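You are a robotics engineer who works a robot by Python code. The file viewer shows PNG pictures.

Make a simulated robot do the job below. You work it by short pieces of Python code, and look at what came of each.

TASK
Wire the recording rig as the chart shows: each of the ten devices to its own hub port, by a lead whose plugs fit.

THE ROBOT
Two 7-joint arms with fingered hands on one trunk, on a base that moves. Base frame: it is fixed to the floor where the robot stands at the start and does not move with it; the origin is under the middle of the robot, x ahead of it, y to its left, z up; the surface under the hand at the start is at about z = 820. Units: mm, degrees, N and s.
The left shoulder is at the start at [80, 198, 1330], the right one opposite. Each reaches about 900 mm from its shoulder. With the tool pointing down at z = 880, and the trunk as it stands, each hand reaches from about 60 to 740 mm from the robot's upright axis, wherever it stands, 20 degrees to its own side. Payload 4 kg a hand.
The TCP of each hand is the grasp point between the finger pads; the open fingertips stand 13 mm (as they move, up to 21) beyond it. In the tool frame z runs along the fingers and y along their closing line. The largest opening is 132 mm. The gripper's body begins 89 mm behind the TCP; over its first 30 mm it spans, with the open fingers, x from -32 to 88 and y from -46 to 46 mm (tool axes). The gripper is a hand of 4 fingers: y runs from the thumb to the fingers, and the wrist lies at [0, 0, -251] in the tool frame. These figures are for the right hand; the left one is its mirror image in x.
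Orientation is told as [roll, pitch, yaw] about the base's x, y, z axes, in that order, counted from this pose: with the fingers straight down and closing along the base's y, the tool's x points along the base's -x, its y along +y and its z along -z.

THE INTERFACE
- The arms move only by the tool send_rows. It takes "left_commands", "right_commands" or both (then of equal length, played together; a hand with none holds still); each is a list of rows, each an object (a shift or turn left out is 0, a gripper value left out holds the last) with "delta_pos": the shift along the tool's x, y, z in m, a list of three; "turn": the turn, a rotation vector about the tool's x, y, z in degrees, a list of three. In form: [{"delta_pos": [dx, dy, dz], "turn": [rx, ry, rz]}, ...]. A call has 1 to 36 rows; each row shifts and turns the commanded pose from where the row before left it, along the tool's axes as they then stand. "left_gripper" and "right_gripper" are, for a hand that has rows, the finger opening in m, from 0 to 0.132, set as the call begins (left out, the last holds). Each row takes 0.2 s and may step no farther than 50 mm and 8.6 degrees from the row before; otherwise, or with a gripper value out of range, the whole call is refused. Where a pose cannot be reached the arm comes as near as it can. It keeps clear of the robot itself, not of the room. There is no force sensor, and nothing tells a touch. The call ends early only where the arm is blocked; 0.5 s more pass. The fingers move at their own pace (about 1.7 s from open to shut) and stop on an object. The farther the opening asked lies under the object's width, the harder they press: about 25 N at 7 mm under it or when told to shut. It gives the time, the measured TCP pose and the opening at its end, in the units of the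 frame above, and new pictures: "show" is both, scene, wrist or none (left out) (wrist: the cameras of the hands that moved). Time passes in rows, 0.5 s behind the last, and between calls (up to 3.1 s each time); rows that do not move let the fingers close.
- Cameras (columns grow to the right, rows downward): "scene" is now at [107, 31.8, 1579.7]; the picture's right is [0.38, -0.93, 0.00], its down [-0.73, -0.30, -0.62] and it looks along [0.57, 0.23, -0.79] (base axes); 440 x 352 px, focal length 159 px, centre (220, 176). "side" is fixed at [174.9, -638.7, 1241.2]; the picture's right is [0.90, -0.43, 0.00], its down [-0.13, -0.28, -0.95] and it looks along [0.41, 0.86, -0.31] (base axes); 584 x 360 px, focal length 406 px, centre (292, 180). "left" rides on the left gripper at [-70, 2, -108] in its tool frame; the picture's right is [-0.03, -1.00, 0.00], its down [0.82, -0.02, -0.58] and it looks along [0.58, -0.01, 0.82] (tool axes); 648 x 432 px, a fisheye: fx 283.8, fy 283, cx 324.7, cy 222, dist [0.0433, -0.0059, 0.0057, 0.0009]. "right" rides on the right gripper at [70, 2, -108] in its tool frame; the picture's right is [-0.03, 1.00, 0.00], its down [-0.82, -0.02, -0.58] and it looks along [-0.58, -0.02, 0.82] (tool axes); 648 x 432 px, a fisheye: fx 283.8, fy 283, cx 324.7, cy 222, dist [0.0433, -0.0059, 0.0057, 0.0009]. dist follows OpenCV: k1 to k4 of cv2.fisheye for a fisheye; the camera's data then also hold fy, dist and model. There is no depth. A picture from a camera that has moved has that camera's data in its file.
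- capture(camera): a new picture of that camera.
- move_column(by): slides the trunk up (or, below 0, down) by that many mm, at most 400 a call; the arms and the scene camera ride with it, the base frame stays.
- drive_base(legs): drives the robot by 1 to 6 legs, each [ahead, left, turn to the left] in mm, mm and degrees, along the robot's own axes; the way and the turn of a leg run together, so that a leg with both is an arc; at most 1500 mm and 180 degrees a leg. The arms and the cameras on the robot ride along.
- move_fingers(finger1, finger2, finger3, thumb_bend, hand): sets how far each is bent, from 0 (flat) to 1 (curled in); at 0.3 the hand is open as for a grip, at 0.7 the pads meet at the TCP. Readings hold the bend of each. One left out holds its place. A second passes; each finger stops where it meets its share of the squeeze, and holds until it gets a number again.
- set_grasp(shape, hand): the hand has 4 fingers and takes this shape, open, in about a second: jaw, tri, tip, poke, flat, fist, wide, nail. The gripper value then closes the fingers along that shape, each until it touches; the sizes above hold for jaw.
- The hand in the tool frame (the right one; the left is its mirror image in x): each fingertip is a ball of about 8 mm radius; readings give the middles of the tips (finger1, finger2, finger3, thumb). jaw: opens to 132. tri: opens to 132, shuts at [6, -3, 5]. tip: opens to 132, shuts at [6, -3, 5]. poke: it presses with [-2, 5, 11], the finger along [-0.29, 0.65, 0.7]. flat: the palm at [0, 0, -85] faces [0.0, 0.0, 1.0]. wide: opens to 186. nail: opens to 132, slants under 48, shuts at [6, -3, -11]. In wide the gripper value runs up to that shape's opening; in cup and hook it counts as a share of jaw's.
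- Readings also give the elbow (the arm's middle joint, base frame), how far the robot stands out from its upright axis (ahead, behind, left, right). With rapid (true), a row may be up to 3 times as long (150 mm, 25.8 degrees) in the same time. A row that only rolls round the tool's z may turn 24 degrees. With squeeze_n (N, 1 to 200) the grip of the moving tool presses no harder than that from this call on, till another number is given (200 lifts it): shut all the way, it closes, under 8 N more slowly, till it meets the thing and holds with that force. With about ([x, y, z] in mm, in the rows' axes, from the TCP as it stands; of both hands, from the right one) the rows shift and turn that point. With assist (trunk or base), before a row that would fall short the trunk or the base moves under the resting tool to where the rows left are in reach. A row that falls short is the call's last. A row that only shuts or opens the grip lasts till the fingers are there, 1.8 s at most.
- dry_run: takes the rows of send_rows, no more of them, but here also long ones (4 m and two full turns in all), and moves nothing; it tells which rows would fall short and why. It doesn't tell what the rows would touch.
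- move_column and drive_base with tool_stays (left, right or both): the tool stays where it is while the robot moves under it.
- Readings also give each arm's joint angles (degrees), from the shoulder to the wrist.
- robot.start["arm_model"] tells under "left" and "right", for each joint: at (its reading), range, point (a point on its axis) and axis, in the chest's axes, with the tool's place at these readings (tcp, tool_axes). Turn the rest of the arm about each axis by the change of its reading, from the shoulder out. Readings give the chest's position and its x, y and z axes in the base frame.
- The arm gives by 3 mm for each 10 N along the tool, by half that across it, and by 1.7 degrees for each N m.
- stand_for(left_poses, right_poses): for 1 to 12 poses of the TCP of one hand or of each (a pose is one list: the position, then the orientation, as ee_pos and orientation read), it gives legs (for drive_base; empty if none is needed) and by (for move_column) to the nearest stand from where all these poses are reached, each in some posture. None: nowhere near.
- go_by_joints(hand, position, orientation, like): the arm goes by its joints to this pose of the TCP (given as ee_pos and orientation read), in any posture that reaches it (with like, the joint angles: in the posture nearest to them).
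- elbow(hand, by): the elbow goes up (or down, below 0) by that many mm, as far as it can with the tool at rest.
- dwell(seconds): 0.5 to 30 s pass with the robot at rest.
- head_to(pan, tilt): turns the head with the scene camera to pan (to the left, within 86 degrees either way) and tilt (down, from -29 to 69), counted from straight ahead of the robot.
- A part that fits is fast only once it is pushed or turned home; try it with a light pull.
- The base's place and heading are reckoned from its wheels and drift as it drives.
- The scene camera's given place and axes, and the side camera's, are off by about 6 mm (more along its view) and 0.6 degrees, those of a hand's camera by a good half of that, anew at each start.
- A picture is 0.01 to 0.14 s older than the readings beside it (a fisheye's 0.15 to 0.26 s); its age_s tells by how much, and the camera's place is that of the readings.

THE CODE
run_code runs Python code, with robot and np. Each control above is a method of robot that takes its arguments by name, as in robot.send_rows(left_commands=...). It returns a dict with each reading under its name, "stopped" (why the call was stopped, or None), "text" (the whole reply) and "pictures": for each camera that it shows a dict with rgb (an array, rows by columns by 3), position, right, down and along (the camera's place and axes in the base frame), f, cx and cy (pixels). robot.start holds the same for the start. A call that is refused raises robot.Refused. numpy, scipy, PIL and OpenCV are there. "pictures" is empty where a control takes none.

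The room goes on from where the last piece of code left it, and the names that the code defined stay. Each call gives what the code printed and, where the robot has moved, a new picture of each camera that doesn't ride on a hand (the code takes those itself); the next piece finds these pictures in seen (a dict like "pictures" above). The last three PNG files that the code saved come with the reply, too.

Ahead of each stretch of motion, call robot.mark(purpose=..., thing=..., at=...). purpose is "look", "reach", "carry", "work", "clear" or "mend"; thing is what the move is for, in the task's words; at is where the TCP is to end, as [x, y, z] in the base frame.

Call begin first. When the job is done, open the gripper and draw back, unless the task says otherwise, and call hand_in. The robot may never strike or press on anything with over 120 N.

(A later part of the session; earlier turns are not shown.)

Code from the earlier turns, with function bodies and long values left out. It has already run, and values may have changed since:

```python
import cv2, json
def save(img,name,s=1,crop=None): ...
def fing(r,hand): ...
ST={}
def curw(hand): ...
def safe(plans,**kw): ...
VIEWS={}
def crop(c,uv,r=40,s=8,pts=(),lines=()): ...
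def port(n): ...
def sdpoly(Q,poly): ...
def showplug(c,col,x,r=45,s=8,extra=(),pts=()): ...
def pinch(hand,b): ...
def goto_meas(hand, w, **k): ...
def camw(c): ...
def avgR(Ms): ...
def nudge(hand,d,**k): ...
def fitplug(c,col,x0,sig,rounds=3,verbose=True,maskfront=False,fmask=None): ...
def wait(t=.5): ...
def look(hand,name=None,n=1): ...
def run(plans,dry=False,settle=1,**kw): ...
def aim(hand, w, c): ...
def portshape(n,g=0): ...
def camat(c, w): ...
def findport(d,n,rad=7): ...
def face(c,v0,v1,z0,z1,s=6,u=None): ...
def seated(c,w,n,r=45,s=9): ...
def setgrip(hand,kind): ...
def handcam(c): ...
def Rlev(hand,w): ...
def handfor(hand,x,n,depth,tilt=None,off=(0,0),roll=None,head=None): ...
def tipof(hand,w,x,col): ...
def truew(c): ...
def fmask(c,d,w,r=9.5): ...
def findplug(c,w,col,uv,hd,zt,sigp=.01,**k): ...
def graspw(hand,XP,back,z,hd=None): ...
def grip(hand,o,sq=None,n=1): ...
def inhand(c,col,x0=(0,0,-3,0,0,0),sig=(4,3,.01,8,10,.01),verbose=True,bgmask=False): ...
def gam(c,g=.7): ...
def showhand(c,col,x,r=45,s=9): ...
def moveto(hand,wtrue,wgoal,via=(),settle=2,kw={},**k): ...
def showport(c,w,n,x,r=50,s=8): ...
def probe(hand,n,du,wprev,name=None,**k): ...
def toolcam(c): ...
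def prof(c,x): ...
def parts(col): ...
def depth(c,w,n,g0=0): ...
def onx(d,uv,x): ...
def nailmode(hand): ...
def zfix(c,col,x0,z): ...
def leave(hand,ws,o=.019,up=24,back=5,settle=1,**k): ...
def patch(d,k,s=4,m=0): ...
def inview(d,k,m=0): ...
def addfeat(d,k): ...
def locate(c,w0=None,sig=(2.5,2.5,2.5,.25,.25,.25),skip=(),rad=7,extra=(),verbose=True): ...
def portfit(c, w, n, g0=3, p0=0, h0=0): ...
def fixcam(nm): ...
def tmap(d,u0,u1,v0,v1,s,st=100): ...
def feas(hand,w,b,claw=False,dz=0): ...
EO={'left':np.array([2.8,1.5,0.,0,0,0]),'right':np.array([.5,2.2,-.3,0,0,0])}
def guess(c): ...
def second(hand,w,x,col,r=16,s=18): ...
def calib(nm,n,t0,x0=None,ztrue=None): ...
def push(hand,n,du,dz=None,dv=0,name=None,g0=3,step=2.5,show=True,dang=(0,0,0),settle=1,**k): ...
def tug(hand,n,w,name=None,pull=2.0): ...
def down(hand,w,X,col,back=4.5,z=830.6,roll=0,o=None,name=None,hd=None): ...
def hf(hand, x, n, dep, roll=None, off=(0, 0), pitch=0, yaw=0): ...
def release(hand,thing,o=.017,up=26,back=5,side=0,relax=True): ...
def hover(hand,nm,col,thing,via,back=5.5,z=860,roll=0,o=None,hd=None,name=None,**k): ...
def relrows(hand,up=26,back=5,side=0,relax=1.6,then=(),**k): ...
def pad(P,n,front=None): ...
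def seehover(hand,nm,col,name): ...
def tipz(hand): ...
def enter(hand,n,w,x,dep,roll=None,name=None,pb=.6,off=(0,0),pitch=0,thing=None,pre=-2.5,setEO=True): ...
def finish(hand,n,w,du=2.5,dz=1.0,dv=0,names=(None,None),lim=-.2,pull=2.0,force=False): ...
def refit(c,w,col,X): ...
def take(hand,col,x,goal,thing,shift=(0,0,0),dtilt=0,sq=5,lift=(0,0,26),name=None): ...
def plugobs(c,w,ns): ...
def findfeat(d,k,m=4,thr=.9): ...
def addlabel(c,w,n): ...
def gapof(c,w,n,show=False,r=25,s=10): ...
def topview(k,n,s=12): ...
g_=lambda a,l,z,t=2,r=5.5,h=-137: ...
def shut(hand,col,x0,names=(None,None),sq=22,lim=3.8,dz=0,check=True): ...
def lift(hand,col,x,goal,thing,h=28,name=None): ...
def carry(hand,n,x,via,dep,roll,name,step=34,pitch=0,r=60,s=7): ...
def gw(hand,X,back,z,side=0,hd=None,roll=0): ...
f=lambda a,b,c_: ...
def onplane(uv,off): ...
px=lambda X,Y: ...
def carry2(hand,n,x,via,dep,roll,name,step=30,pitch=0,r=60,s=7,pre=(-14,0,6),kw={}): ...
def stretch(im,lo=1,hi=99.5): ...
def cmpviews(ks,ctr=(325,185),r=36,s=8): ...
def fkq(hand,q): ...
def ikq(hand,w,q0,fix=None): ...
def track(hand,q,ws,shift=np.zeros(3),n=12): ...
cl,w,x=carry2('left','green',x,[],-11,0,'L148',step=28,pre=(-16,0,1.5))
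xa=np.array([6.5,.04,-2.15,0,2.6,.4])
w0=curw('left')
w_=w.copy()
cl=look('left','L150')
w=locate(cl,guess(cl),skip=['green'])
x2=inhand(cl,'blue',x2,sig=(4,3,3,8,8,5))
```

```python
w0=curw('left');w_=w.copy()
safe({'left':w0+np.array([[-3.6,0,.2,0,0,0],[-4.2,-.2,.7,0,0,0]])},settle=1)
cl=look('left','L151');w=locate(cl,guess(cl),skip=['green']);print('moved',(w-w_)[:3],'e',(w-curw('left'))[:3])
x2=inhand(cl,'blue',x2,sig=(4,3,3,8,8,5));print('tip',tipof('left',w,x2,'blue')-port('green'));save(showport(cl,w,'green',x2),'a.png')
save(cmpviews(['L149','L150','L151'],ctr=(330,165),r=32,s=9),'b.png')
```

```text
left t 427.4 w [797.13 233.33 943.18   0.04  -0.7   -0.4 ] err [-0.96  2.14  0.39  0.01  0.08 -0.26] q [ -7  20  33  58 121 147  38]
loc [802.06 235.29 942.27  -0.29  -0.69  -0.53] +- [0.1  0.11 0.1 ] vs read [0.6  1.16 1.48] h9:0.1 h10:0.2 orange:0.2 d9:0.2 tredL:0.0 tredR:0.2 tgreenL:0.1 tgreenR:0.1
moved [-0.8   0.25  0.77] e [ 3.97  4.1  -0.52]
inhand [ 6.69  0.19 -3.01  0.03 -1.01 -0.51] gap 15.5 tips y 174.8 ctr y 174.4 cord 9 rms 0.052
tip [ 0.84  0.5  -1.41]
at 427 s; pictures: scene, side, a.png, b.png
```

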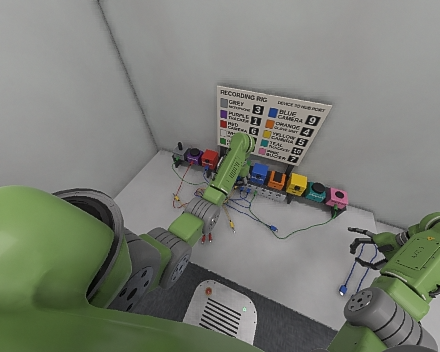

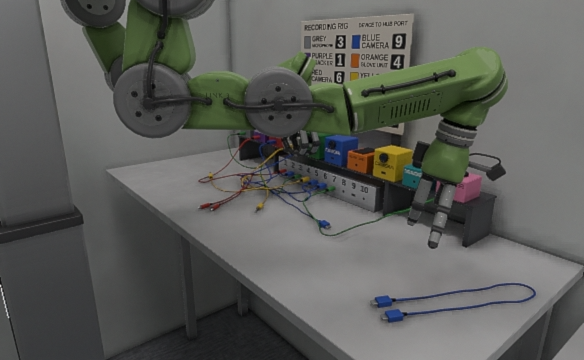

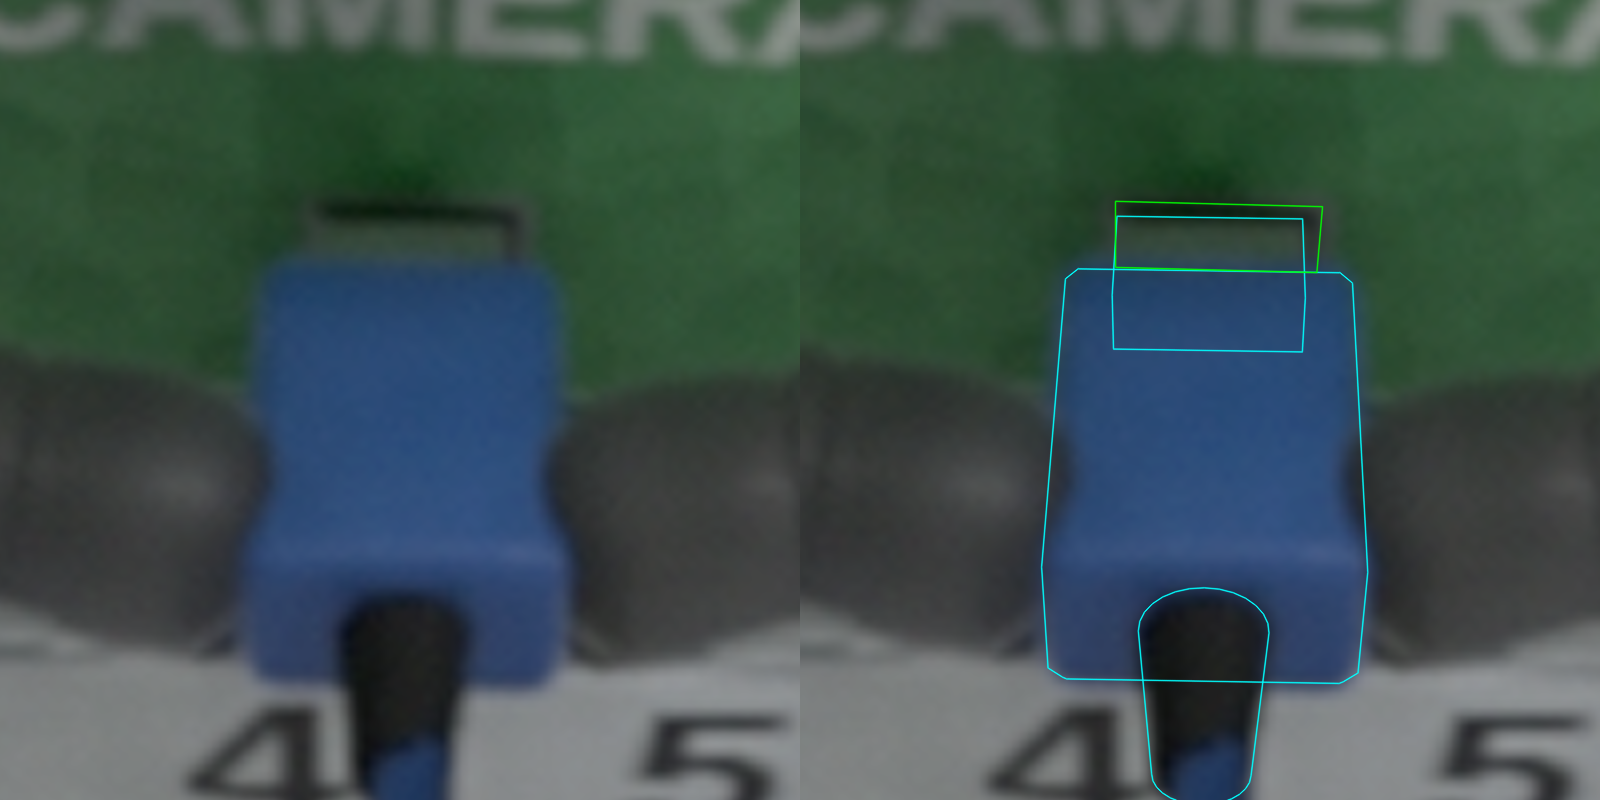

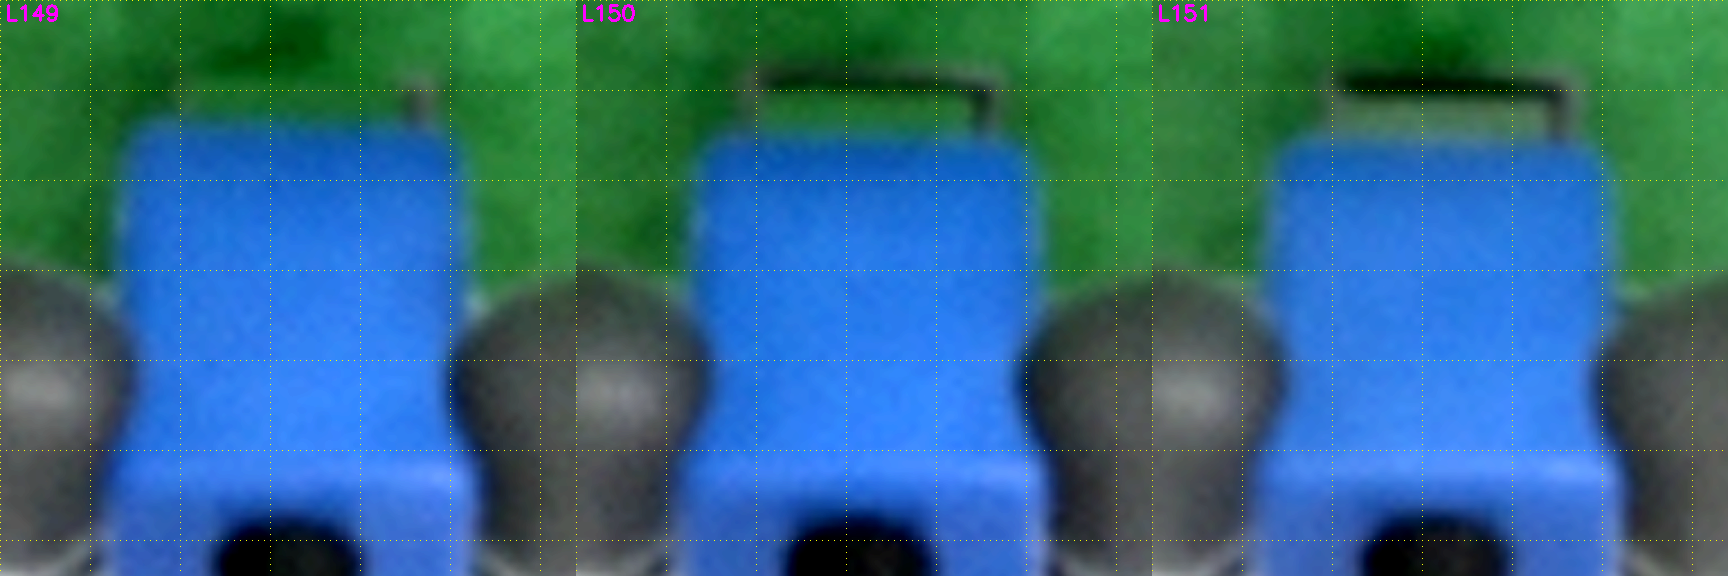

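```python
w0=curw('left');w_=w.copy();EO['left'][:3]=(w-w0)[:3]
safe({'left':w0+np.array([[-1.2,-.3,0,0,1.0,0],[-1.2,-.6,0,0,2.7,0],[.6,-.6,0,0,2.7,0],[2.6,-.6,0,0,2.7,0],[4.6,-.6,0.1,0,2.7,0]])},settle=1)
cl=look('left','L152');w=locate(cl,guess(cl),skip=['green']);X=portfit(cl,w,'green',4);print('moved',(w-w_)[:3],'give',(w-curw('left')-EO['left'])[:3])
x2=inhand(cl,'blue',x2,sig=(4,3,3,8,8,5));print('tip',tipof('left',w,x2,'blue')-port('green'))
save(cmpviews(['L150','L151','L152'],ctr=(330,165),r=32,s=9),'b.png')
```

```text
left t 428.7 w [799.05 230.8  942.1    0.03   1.6   -0.4 ] err [-3.64  0.21 -0.8  -0.01 -0.32 -0.26] q [ -7  20  32  62 123 144  40]
loc [802.23 233.81 942.62  -0.23   1.76  -0.47] +- [0.1  0.11 0.1 ] vs read [-2.54 -0.95  0.51] h9:0.1 h10:0.2 orange:0.1 tredL:0.0 tredR:0.2 tgreenL:0.1 tgreenR:0.1 d9:0.2
green gap 4.7 off [-0.78  0.08] yaw,pitch,roll [ 0.2  5.3 -0.6]
moved [ 0.17 -1.48  0.35] give [-4.43 -0.88  0.25]
inhand [ 6.27  0.26 -2.56  0.24  2.83 -0.33] gap 15.6 tips y 175.1 ctr y 174.4 cord 0 rms 0.052
tip [ 0.76 -0.78  1.97]
at 429 s; pictures: scene, side, b.png
```

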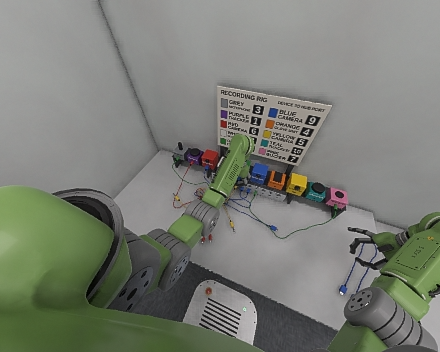

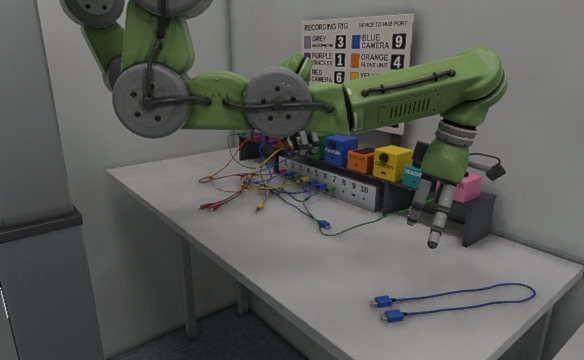

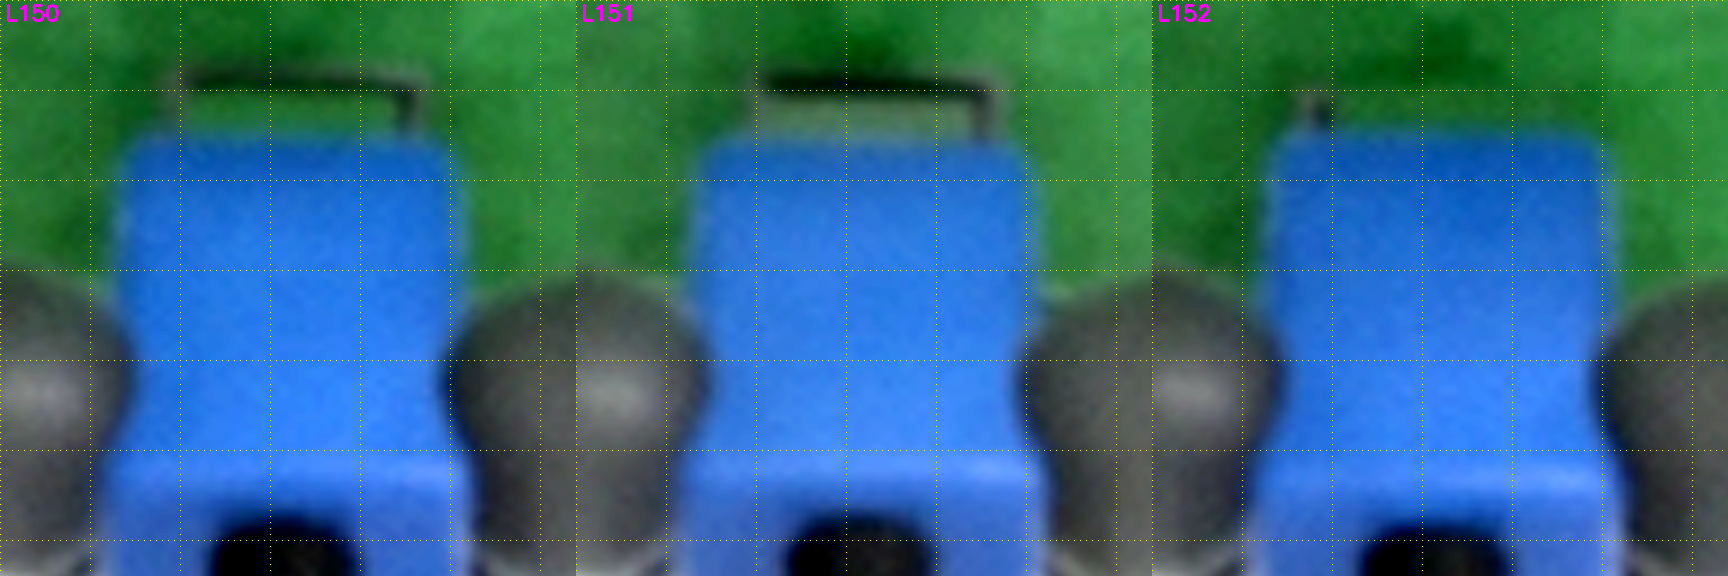

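```python
cl2=look('left','L153')
def strip(ks,ctr,r,s):
    return np.hstack([cv2.putText(stretch(crop(gam(VIEWS[k]),ctr,r,s)).copy(),k,(5,20),0,.7,(255,0,255),2) for k in ks])
save(np.vstack([strip(['L148','L149','L150'],(328,232),70,4),strip(['L151','L152','L153'],(328,232),70,4)]),'a.png')
print([VIEWS[k]['tips'][[0,3]].round(1).tolist() for k in ['L148','L150','L151','L152']])
```

```text
[[[-18.1, 4.8, -11.0], [-18.7, -7.5, -10.0]], [[-18.1, 4.8, -11.0], [-18.7, -7.5, -10.0]], [[-18.1, 4.8, -11.0], [-18.7, -7.5, -10.0]], [[-18.1, 4.8, -11.0], [-18.7, -7.5, -10.0]]]
at 429 s; pictures: a.png
```

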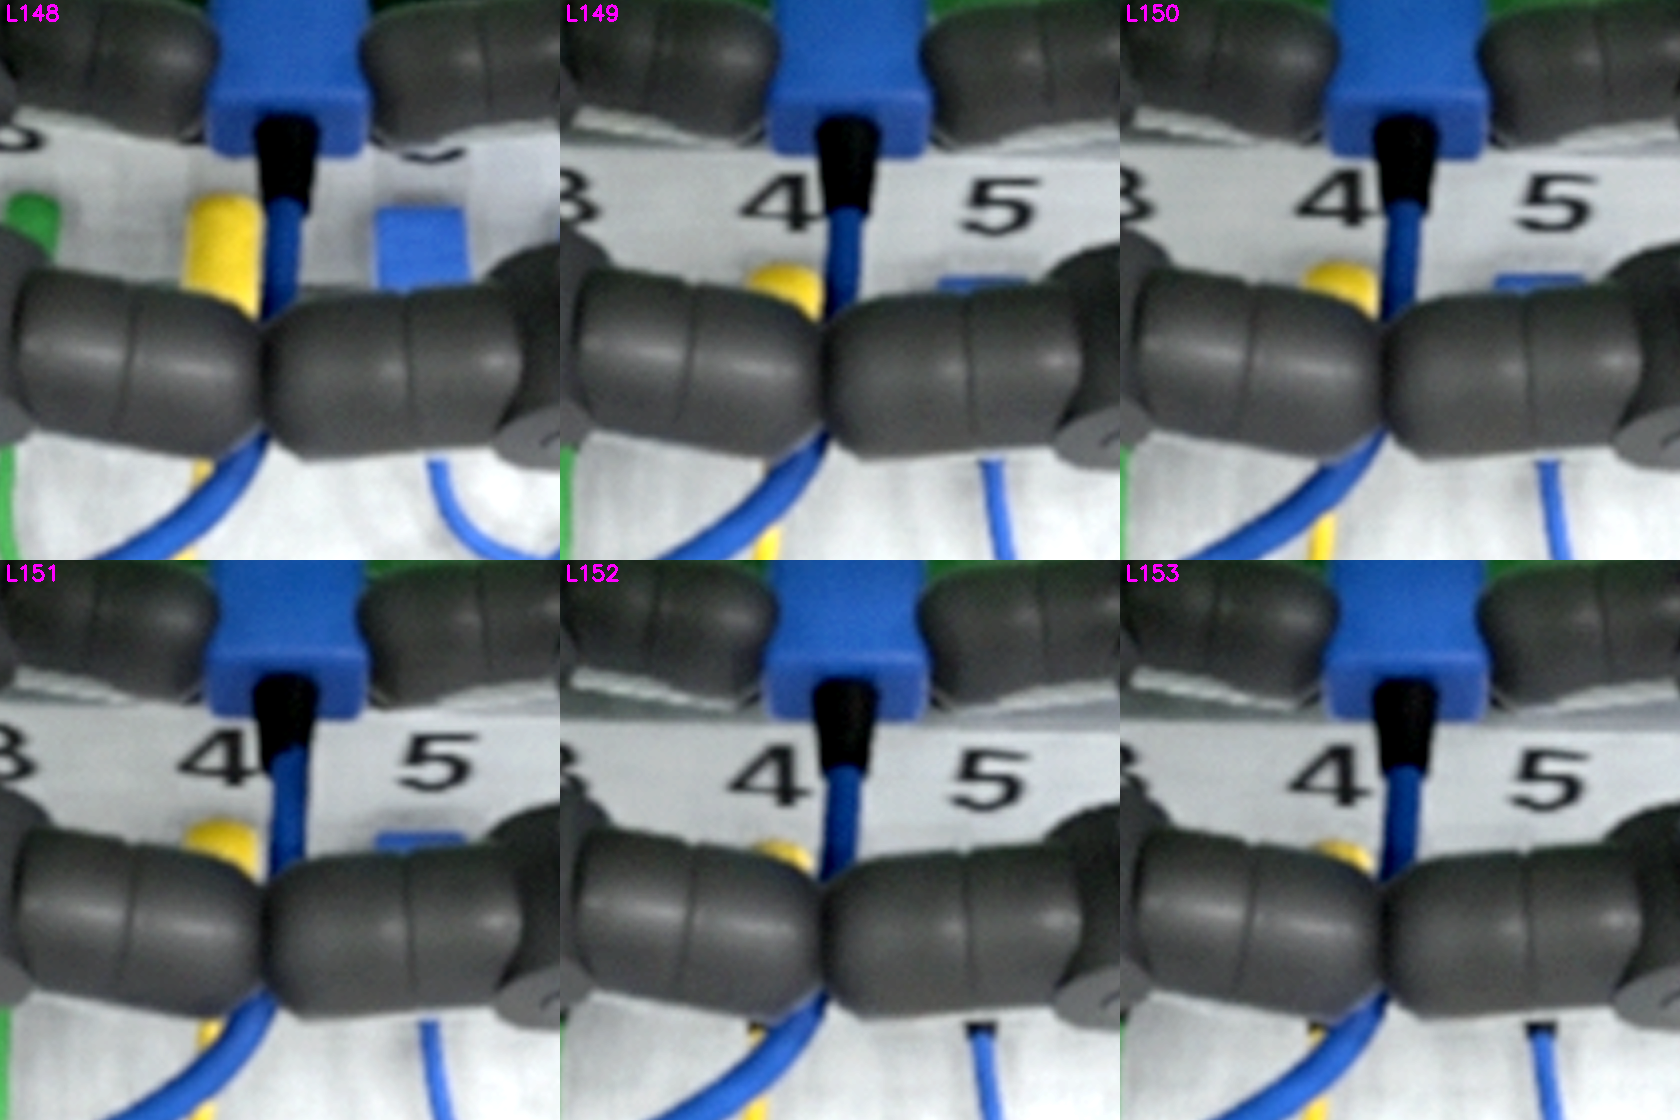

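```python
w0=curw('left');w_=w.copy()
safe({'left':w0+np.array([[-4.5,.2,-.3,0,0,0],[-6.5,.7,-1.3,0,-.8,0],[-6.5,.7,-1.3,0,-1.2,0]])},settle=2,left_gripper=.006);fing(ST,'left')
cl=look('left','L154');w=locate(cl,guess(cl),skip=['green']);print('moved',(w-w_)[:3],'e',(w-curw('left'))[:3])
x2=inhand(cl,'blue',x2,sig=(4,3,3,8,8,5));print('tip',tipof('left',w,x2,'blue')-port('green'));save(showport(cl,w,'green',x2),'a.png')
save(np.vstack([cmpviews(['L151','L152','L154'],ctr=(330,165),r=35,s=8),strip(['L151','L152','L154'],(328,232),70,4)]),'b.png')
```

```text
left t 430.2 w [797.63 231.34 940.32   0.04   0.7   -0.1 ] err [ 1.44  0.05 -1.27  0.   -0.02  0.04] q [ -7  19  32  61 122 146  39]
left nail 8.1 [0.73, 0.71, 0.71, 0.59] [[-18.5, 10.7, -11.1], [17.4, 14.4, -8.5], [18.2, -15.3, -9.4], [-17.6, -11.1, -11.0]] None
loc [800.58 234.35 940.79  -0.31   0.7   -0.32] +- [0.11 0.11 0.11] vs read [-0.23 -1.01  0.49] h10:0.2 orange:0.1 tredL:0.1 tredR:0.2 tgreenL:0.1 tgreenR:0.1
moved [-1.65  0.54 -1.83] e [ 4.39  3.06 -0.8 ]
inhand [ 7.28 -0.12 -5.68 -0.35  3.07  0.3 ] gap 15.9 tips y 179.0 ctr y 177.5 cord 2 rms 0.055
tip [-0.   -0.89 -3.42]
at 430 s; pictures: scene, side, a.png, b.png
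```

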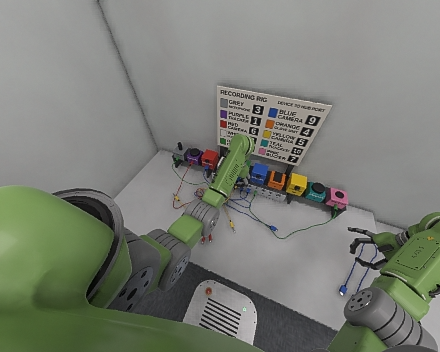

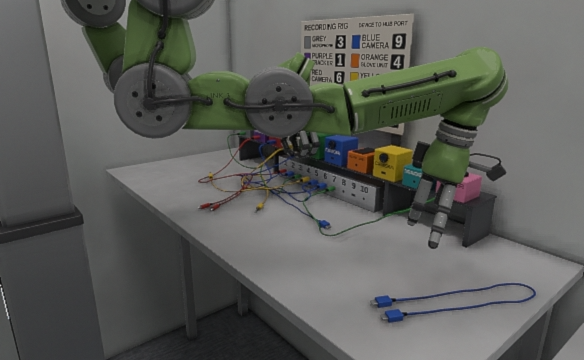

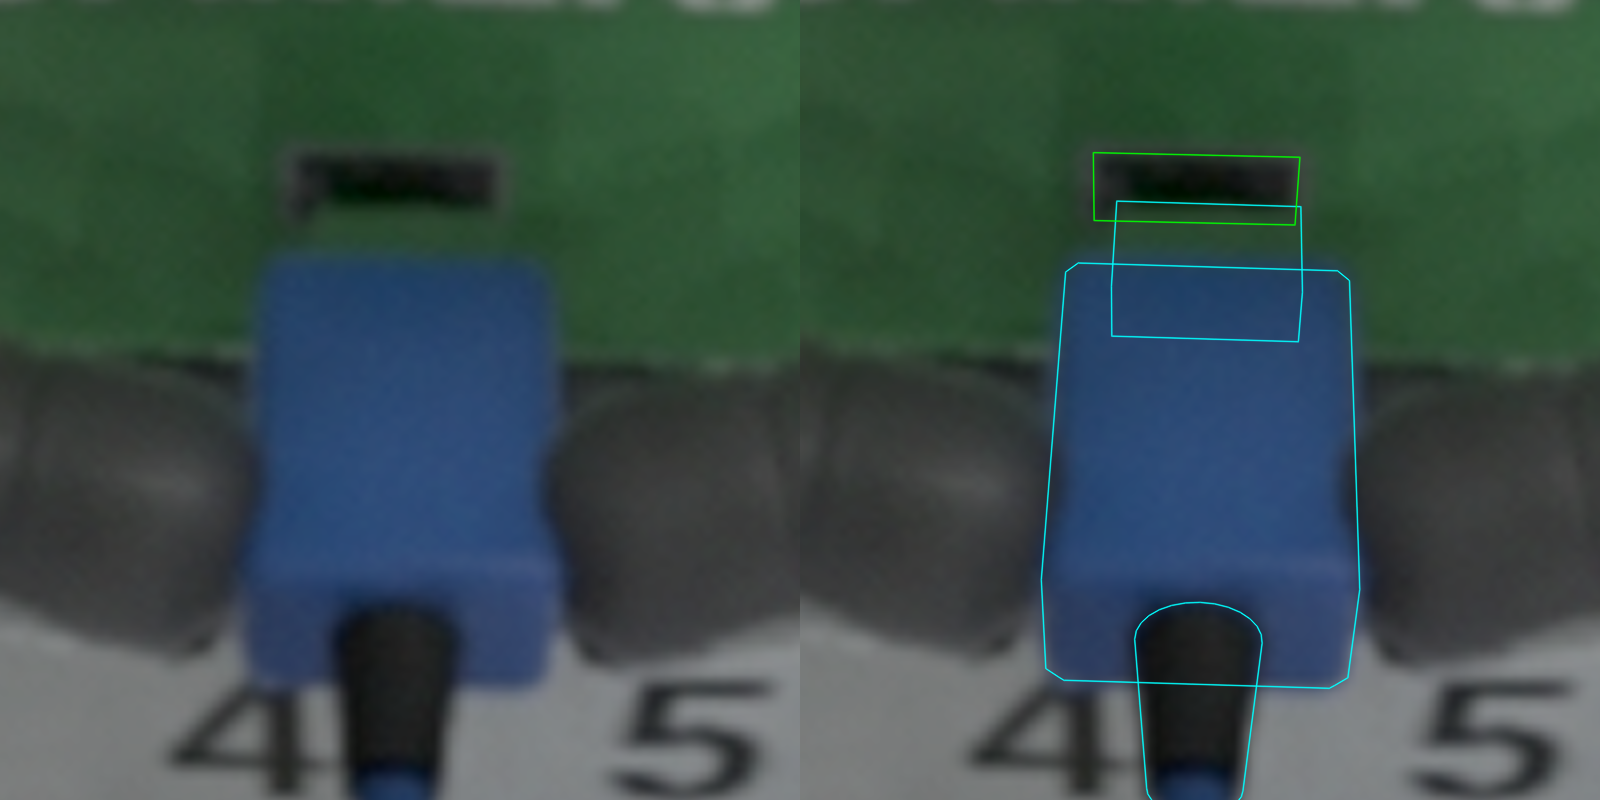

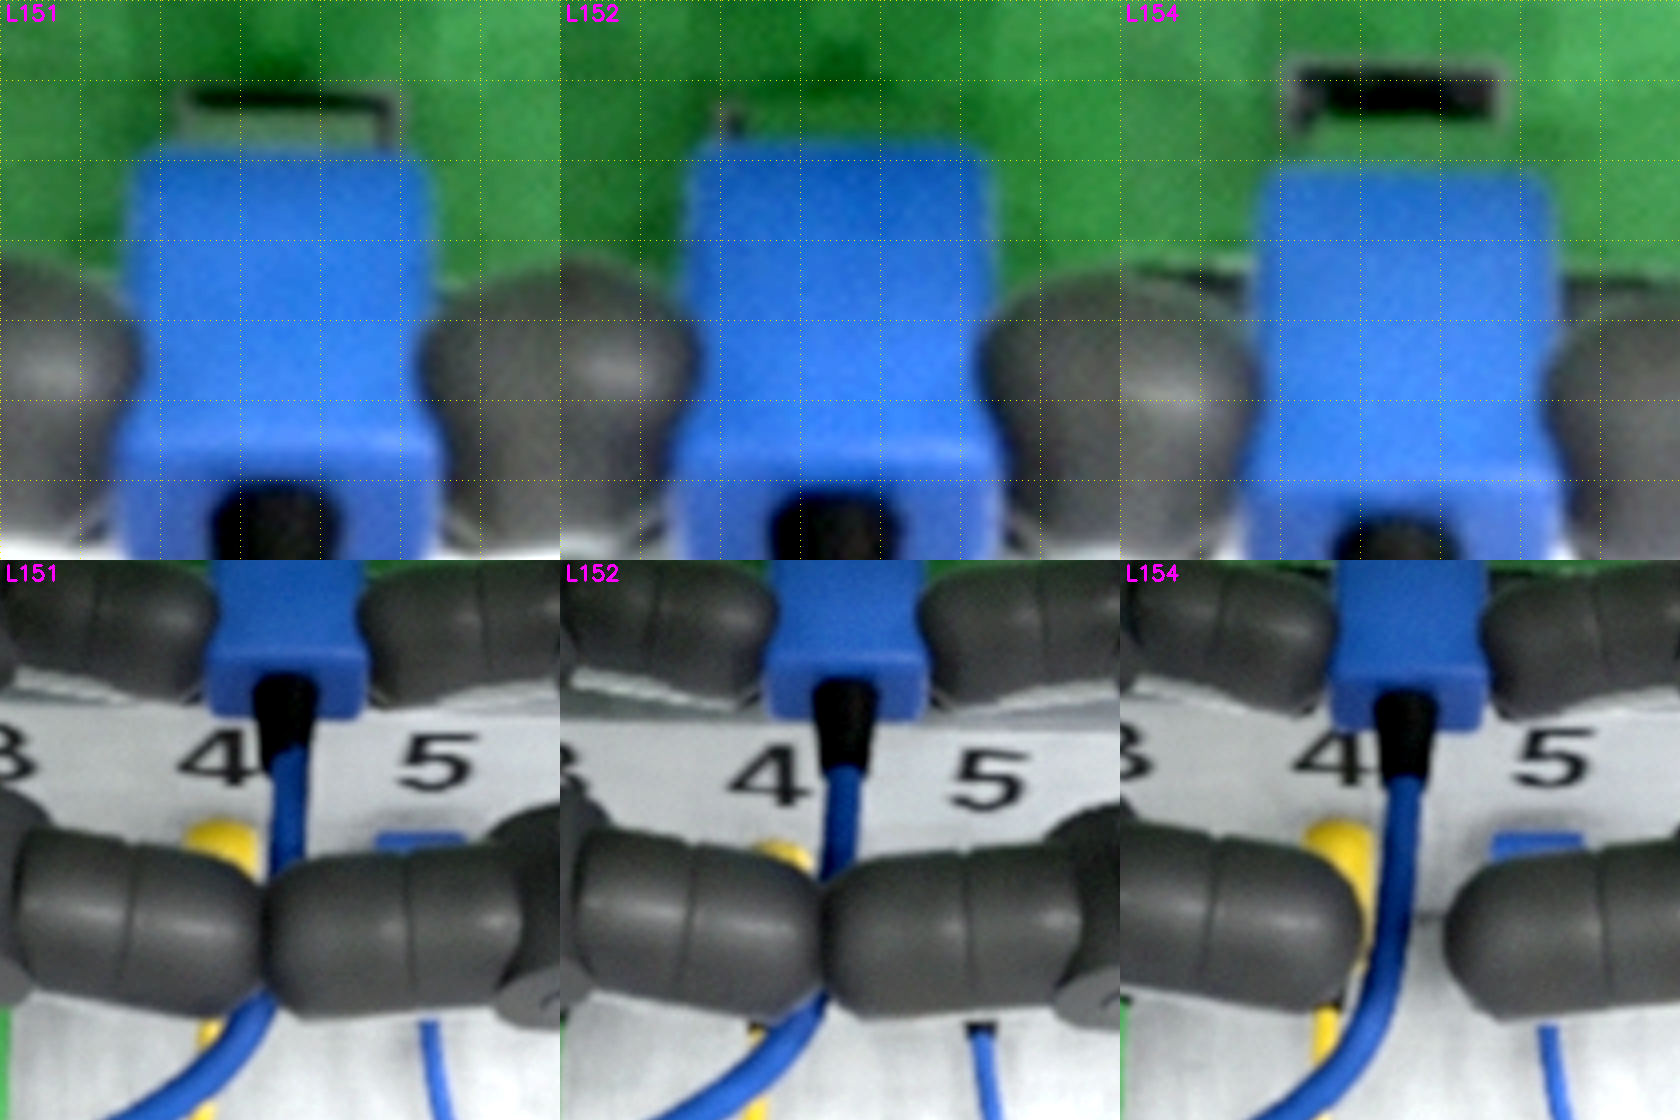

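```python
w0=curw('left');w_=w.copy()
safe({'left':w0+np.array([[0,.4,1.6,0,0,0],[.6,.7,2.7,0,0,0]])},settle=1)
cl=look('left','L155');w=locate(cl,guess(cl),skip=['green']);print('moved',(w-w_)[:3],'e',(w-curw('left'))[:3])
x2=inhand(cl,'blue',x2,sig=(4,3,3,8,8,5));print('tip',tipof('left',w,x2,'blue')-port('green'));save(showport(cl,w,'green',x2),'a.png')
```

```text
left t 431.3 w [798.02 231.24 943.82   0.04   0.7   -0.1 ] err [ 1.23 -0.75 -0.47  0.   -0.02  0.04] q [ -7  19  33  60 122 146  39]
loc [800.96 234.38 943.76  -0.27   0.73  -0.34] +- [0.11 0.11 0.11] vs read [-0.51 -1.13  0.16] h10:0.1 orange:0.1 tredL:0.0 tredR:0.2 tgreenL:0.1 tgreenR:0.1
moved [0.37 0.03 2.97] e [ 4.17  2.39 -0.53]
inhand [ 7.95 -0.12 -5.69  0.1   4.34  0.97] gap 15.1 tips y 178.1 ctr y 176.5 cord -1 rms 0.051
tip [ 1.03 -0.68  0.01]
at 431 s; pictures: scene, side, a.png
```

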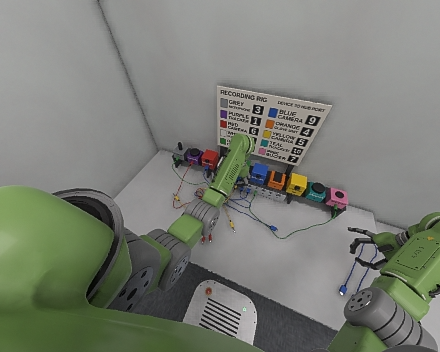

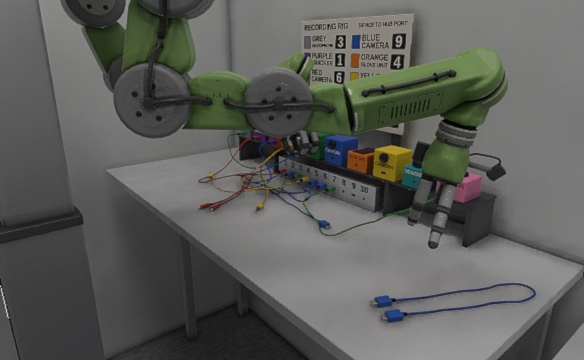

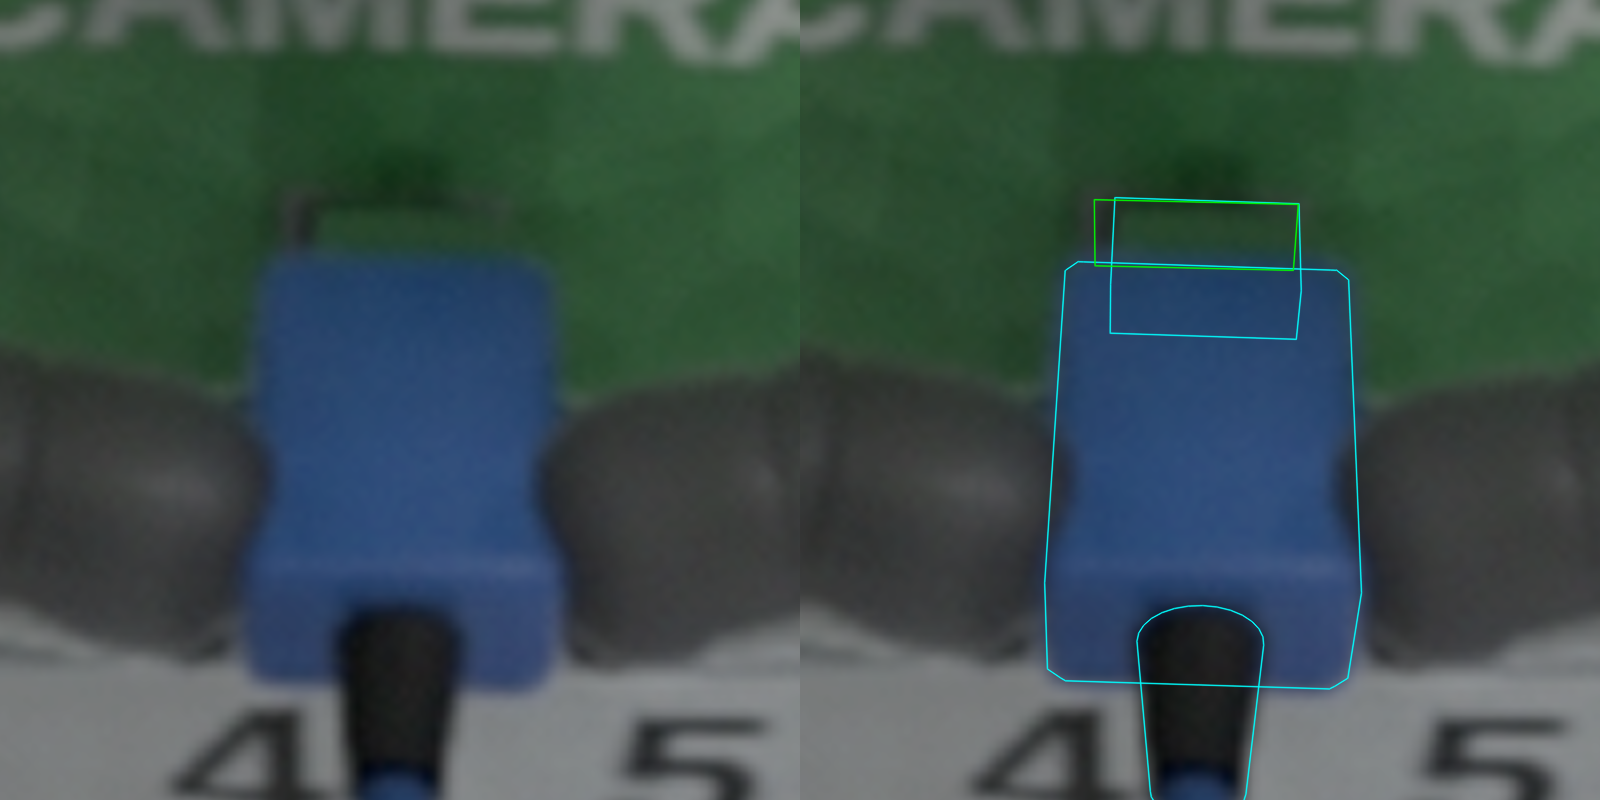

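```python
w0=curw('left');w_=w.copy();EO['left'][:3]=[3.2,2.8,-.6]
safe({'left':w0+np.array([[.2,.9,-.8,0,0,0],[1.4,.9,-.8,0,0,0],[2.8,.9,-.8,0,0,0],[4.4,.9,-.8,0,0,0],[6.2,.9,-.7,0,0,0]])},settle=1)
cl=look('left','L156');w=locate(cl,guess(cl),skip=['green']);X=portfit(cl,w,'green',4);print('moved',(w-w_)[:3],'give',(w-curw('left')-EO['left'])[:3])
x2=inhand(cl,'blue',x2,sig=(4,3,3,8,8,5));print('tip',tipof('left',w,x2,'blue')-port('green'))
save(cmpviews(['L154','L155','L156'],ctr=(330,165),r=32,s=9),'b.png')
```

```text
left t 433.0 w [802.16 231.68 942.09   0.04   0.6   -0.1 ] err [-0.83 -1.21 -1.51  0.   -0.12  0.04] q [ -7  21  31  60 123 145  40]
loc [804.94 235.56 942.01  -0.3    0.62  -0.34] +- [0.11 0.1  0.1 ] vs read [-0.97  0.01 -0.14] h10:0.2 orange:0.2 tredR:0.2 tgreenL:0.1 tgreenR:0.1 tredL:0.0
green gap 6.2 off [ 0.48 -0.02] yaw,pitch,roll [-0.3 -0.6  0.3]
moved [ 3.98  1.18 -1.75] give [-1.25 -0.13 -0.98]
inhand [ 6.49 -0.15 -4.61 -0.06  2.38  0.21] gap 15.0 tips y 177.1 ctr y 177.1 cord 1 rms 0.053
tip [ 3.59  0.4  -1.4 ]
at 433 s; pictures: scene, side, b.png
```

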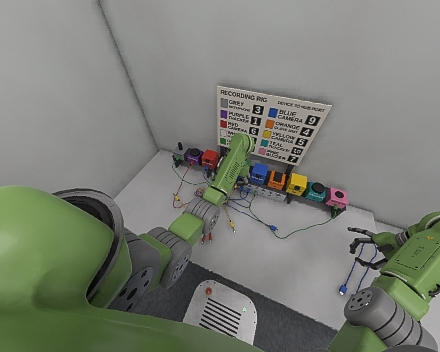

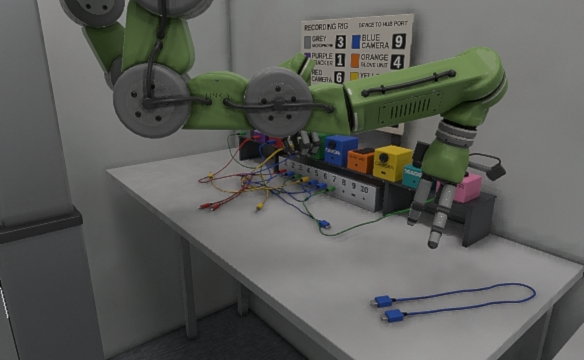

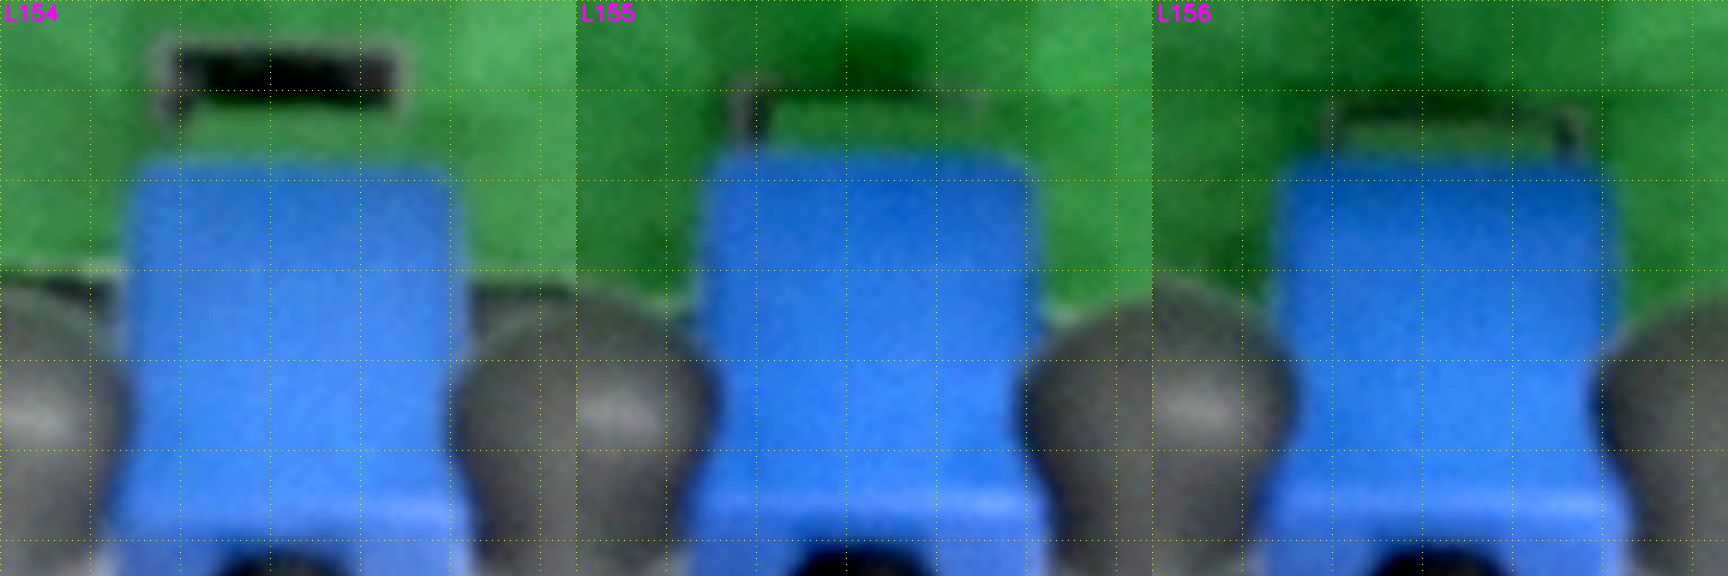

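```python
w0=curw('left');w_=w.copy()
safe({'left':w0+np.array([[1.2,-.3,.2,0,0,0],[2.8,-.4,-.1,0,0,0],[4.6,-.4,-.3,0,0,0],[6.4,-.4,-.1,0,0,0]])},settle=1,left_gripper=0,squeeze_n=200);fing(ST,'left')
cl=look('left','L157');w=locate(cl,guess(cl),skip=['green']);X=portfit(cl,w,'green',2);print('moved',(w-w_)[:3],'give',(w-curw('left')-EO['left'])[:3])
save(cmpviews(['L155','L156','L157'],ctr=(330,175),r=36,s=8),'b.png');save(np.hstack([topview(k,'green') for k in ['L152','L156','L157']]),'a.png')
```

```text
left t 434.2 w [807.23 230.98 940.99   0.03   0.6   -0.2 ] err [-2.16 -1.51 -2.51  0.   -0.12 -0.06] q [ -7  22  30  59 124 143  40]
left nail 0.0 [0.75, 0.72, 0.72, 0.62] [[-18.3, 5.8, -8.9], [18.4, 13.9, -10.3], [18.0, -14.4, -10.5], [-18.6, -7.3, -8.7]] None
loc [809.68 235.18 941.54  -0.28   0.62  -0.38] +- [0.13 0.1  0.12] vs read [-1.66  0.37 -0.17] h9:0.1 h10:0.1 orange:0.1 tredR:0.3 tgreenL:0.1 tgreenR:0.2 d9:0.2
green gap 5.1 off [0.36 0.04] yaw,pitch,roll [-0.3  1.3  0.6]
moved [ 4.74 -0.39 -0.47] give [-2.91 -0.12 -1.35]
at 434 s; pictures: scene, side, b.png, a.png
```

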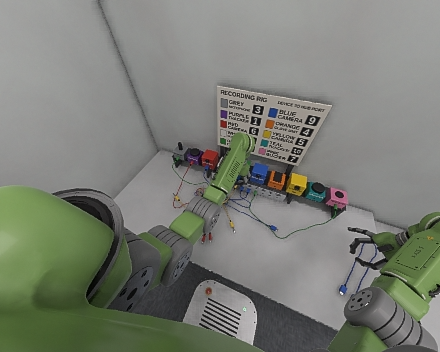

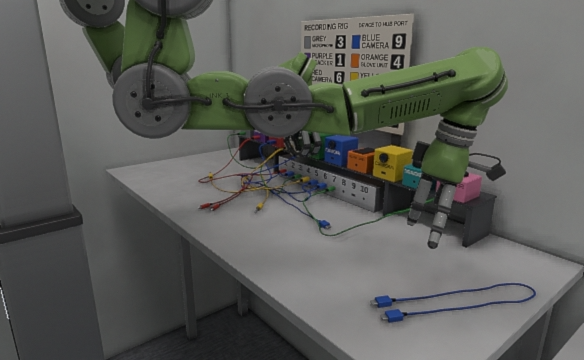

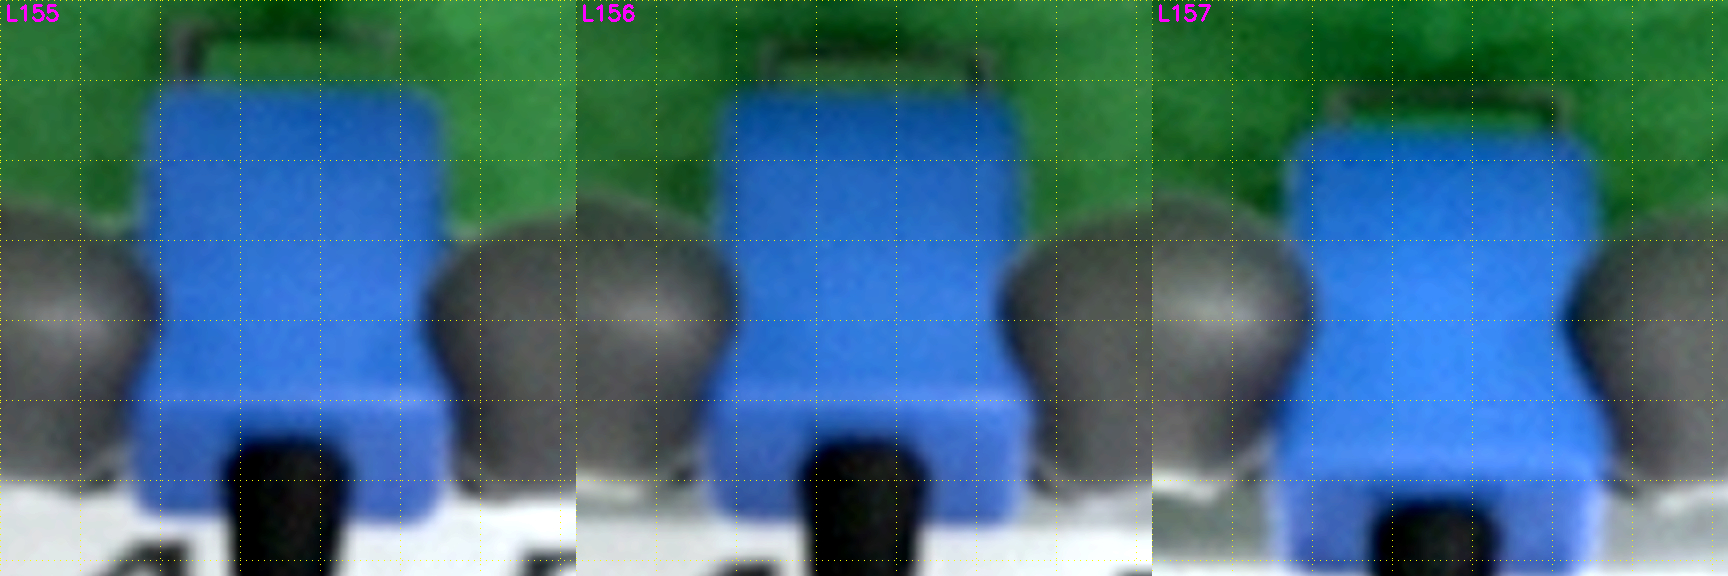

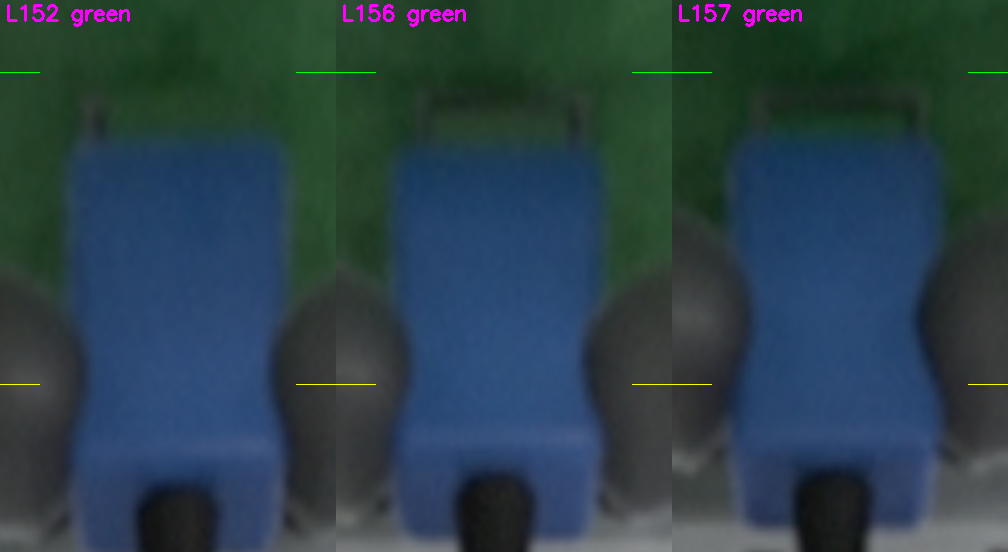

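```python
w0=curw('left');w_=w.copy()
safe({'left':w0+np.array([[0,-.2,1.1,0,0,0],[1.8,-.3,1.9,0,0,0],[3.8,-.3,2.4,0,0,0]])},settle=1)
cl=look('left','L158');w=locate(cl,guess(cl),skip=['green']);X=portfit(cl,w,'green',2);print('moved',(w-w_)[:3],'give',(w-curw('left')-EO['left'])[:3])
save(cmpviews(['L156','L157','L158'],ctr=(330,180),r=36,s=8),'b.png');save(np.hstack([topview(k,'green') for k in ['L156','L157','L158']]),'a.png')
```

```text
left t 435.4 w [811.01 230.71 942.63   0.03   0.4   -0.3 ] err [-2.18 -1.48 -3.27  0.   -0.32 -0.16] q [ -7  24  30  58 124 144  40]
loc [813.7  235.07 942.5   -0.28   0.36  -0.37] +- [0.13 0.1  0.11] vs read [-1.53  0.75 -1.21] h9:0.1 h10:0.1 orange:0.1 tredR:0.3 tgreenL:0.1 tgreenR:0.2 d9:0.2
green gap 0.7 off [0.21 0.  ] yaw,pitch,roll [-0.3  0.5 -0.3]
moved [ 4.02 -0.11  0.96] give [-2.69  0.07 -2.79]
at 435 s; pictures: scene, side, b.png, a.png
```

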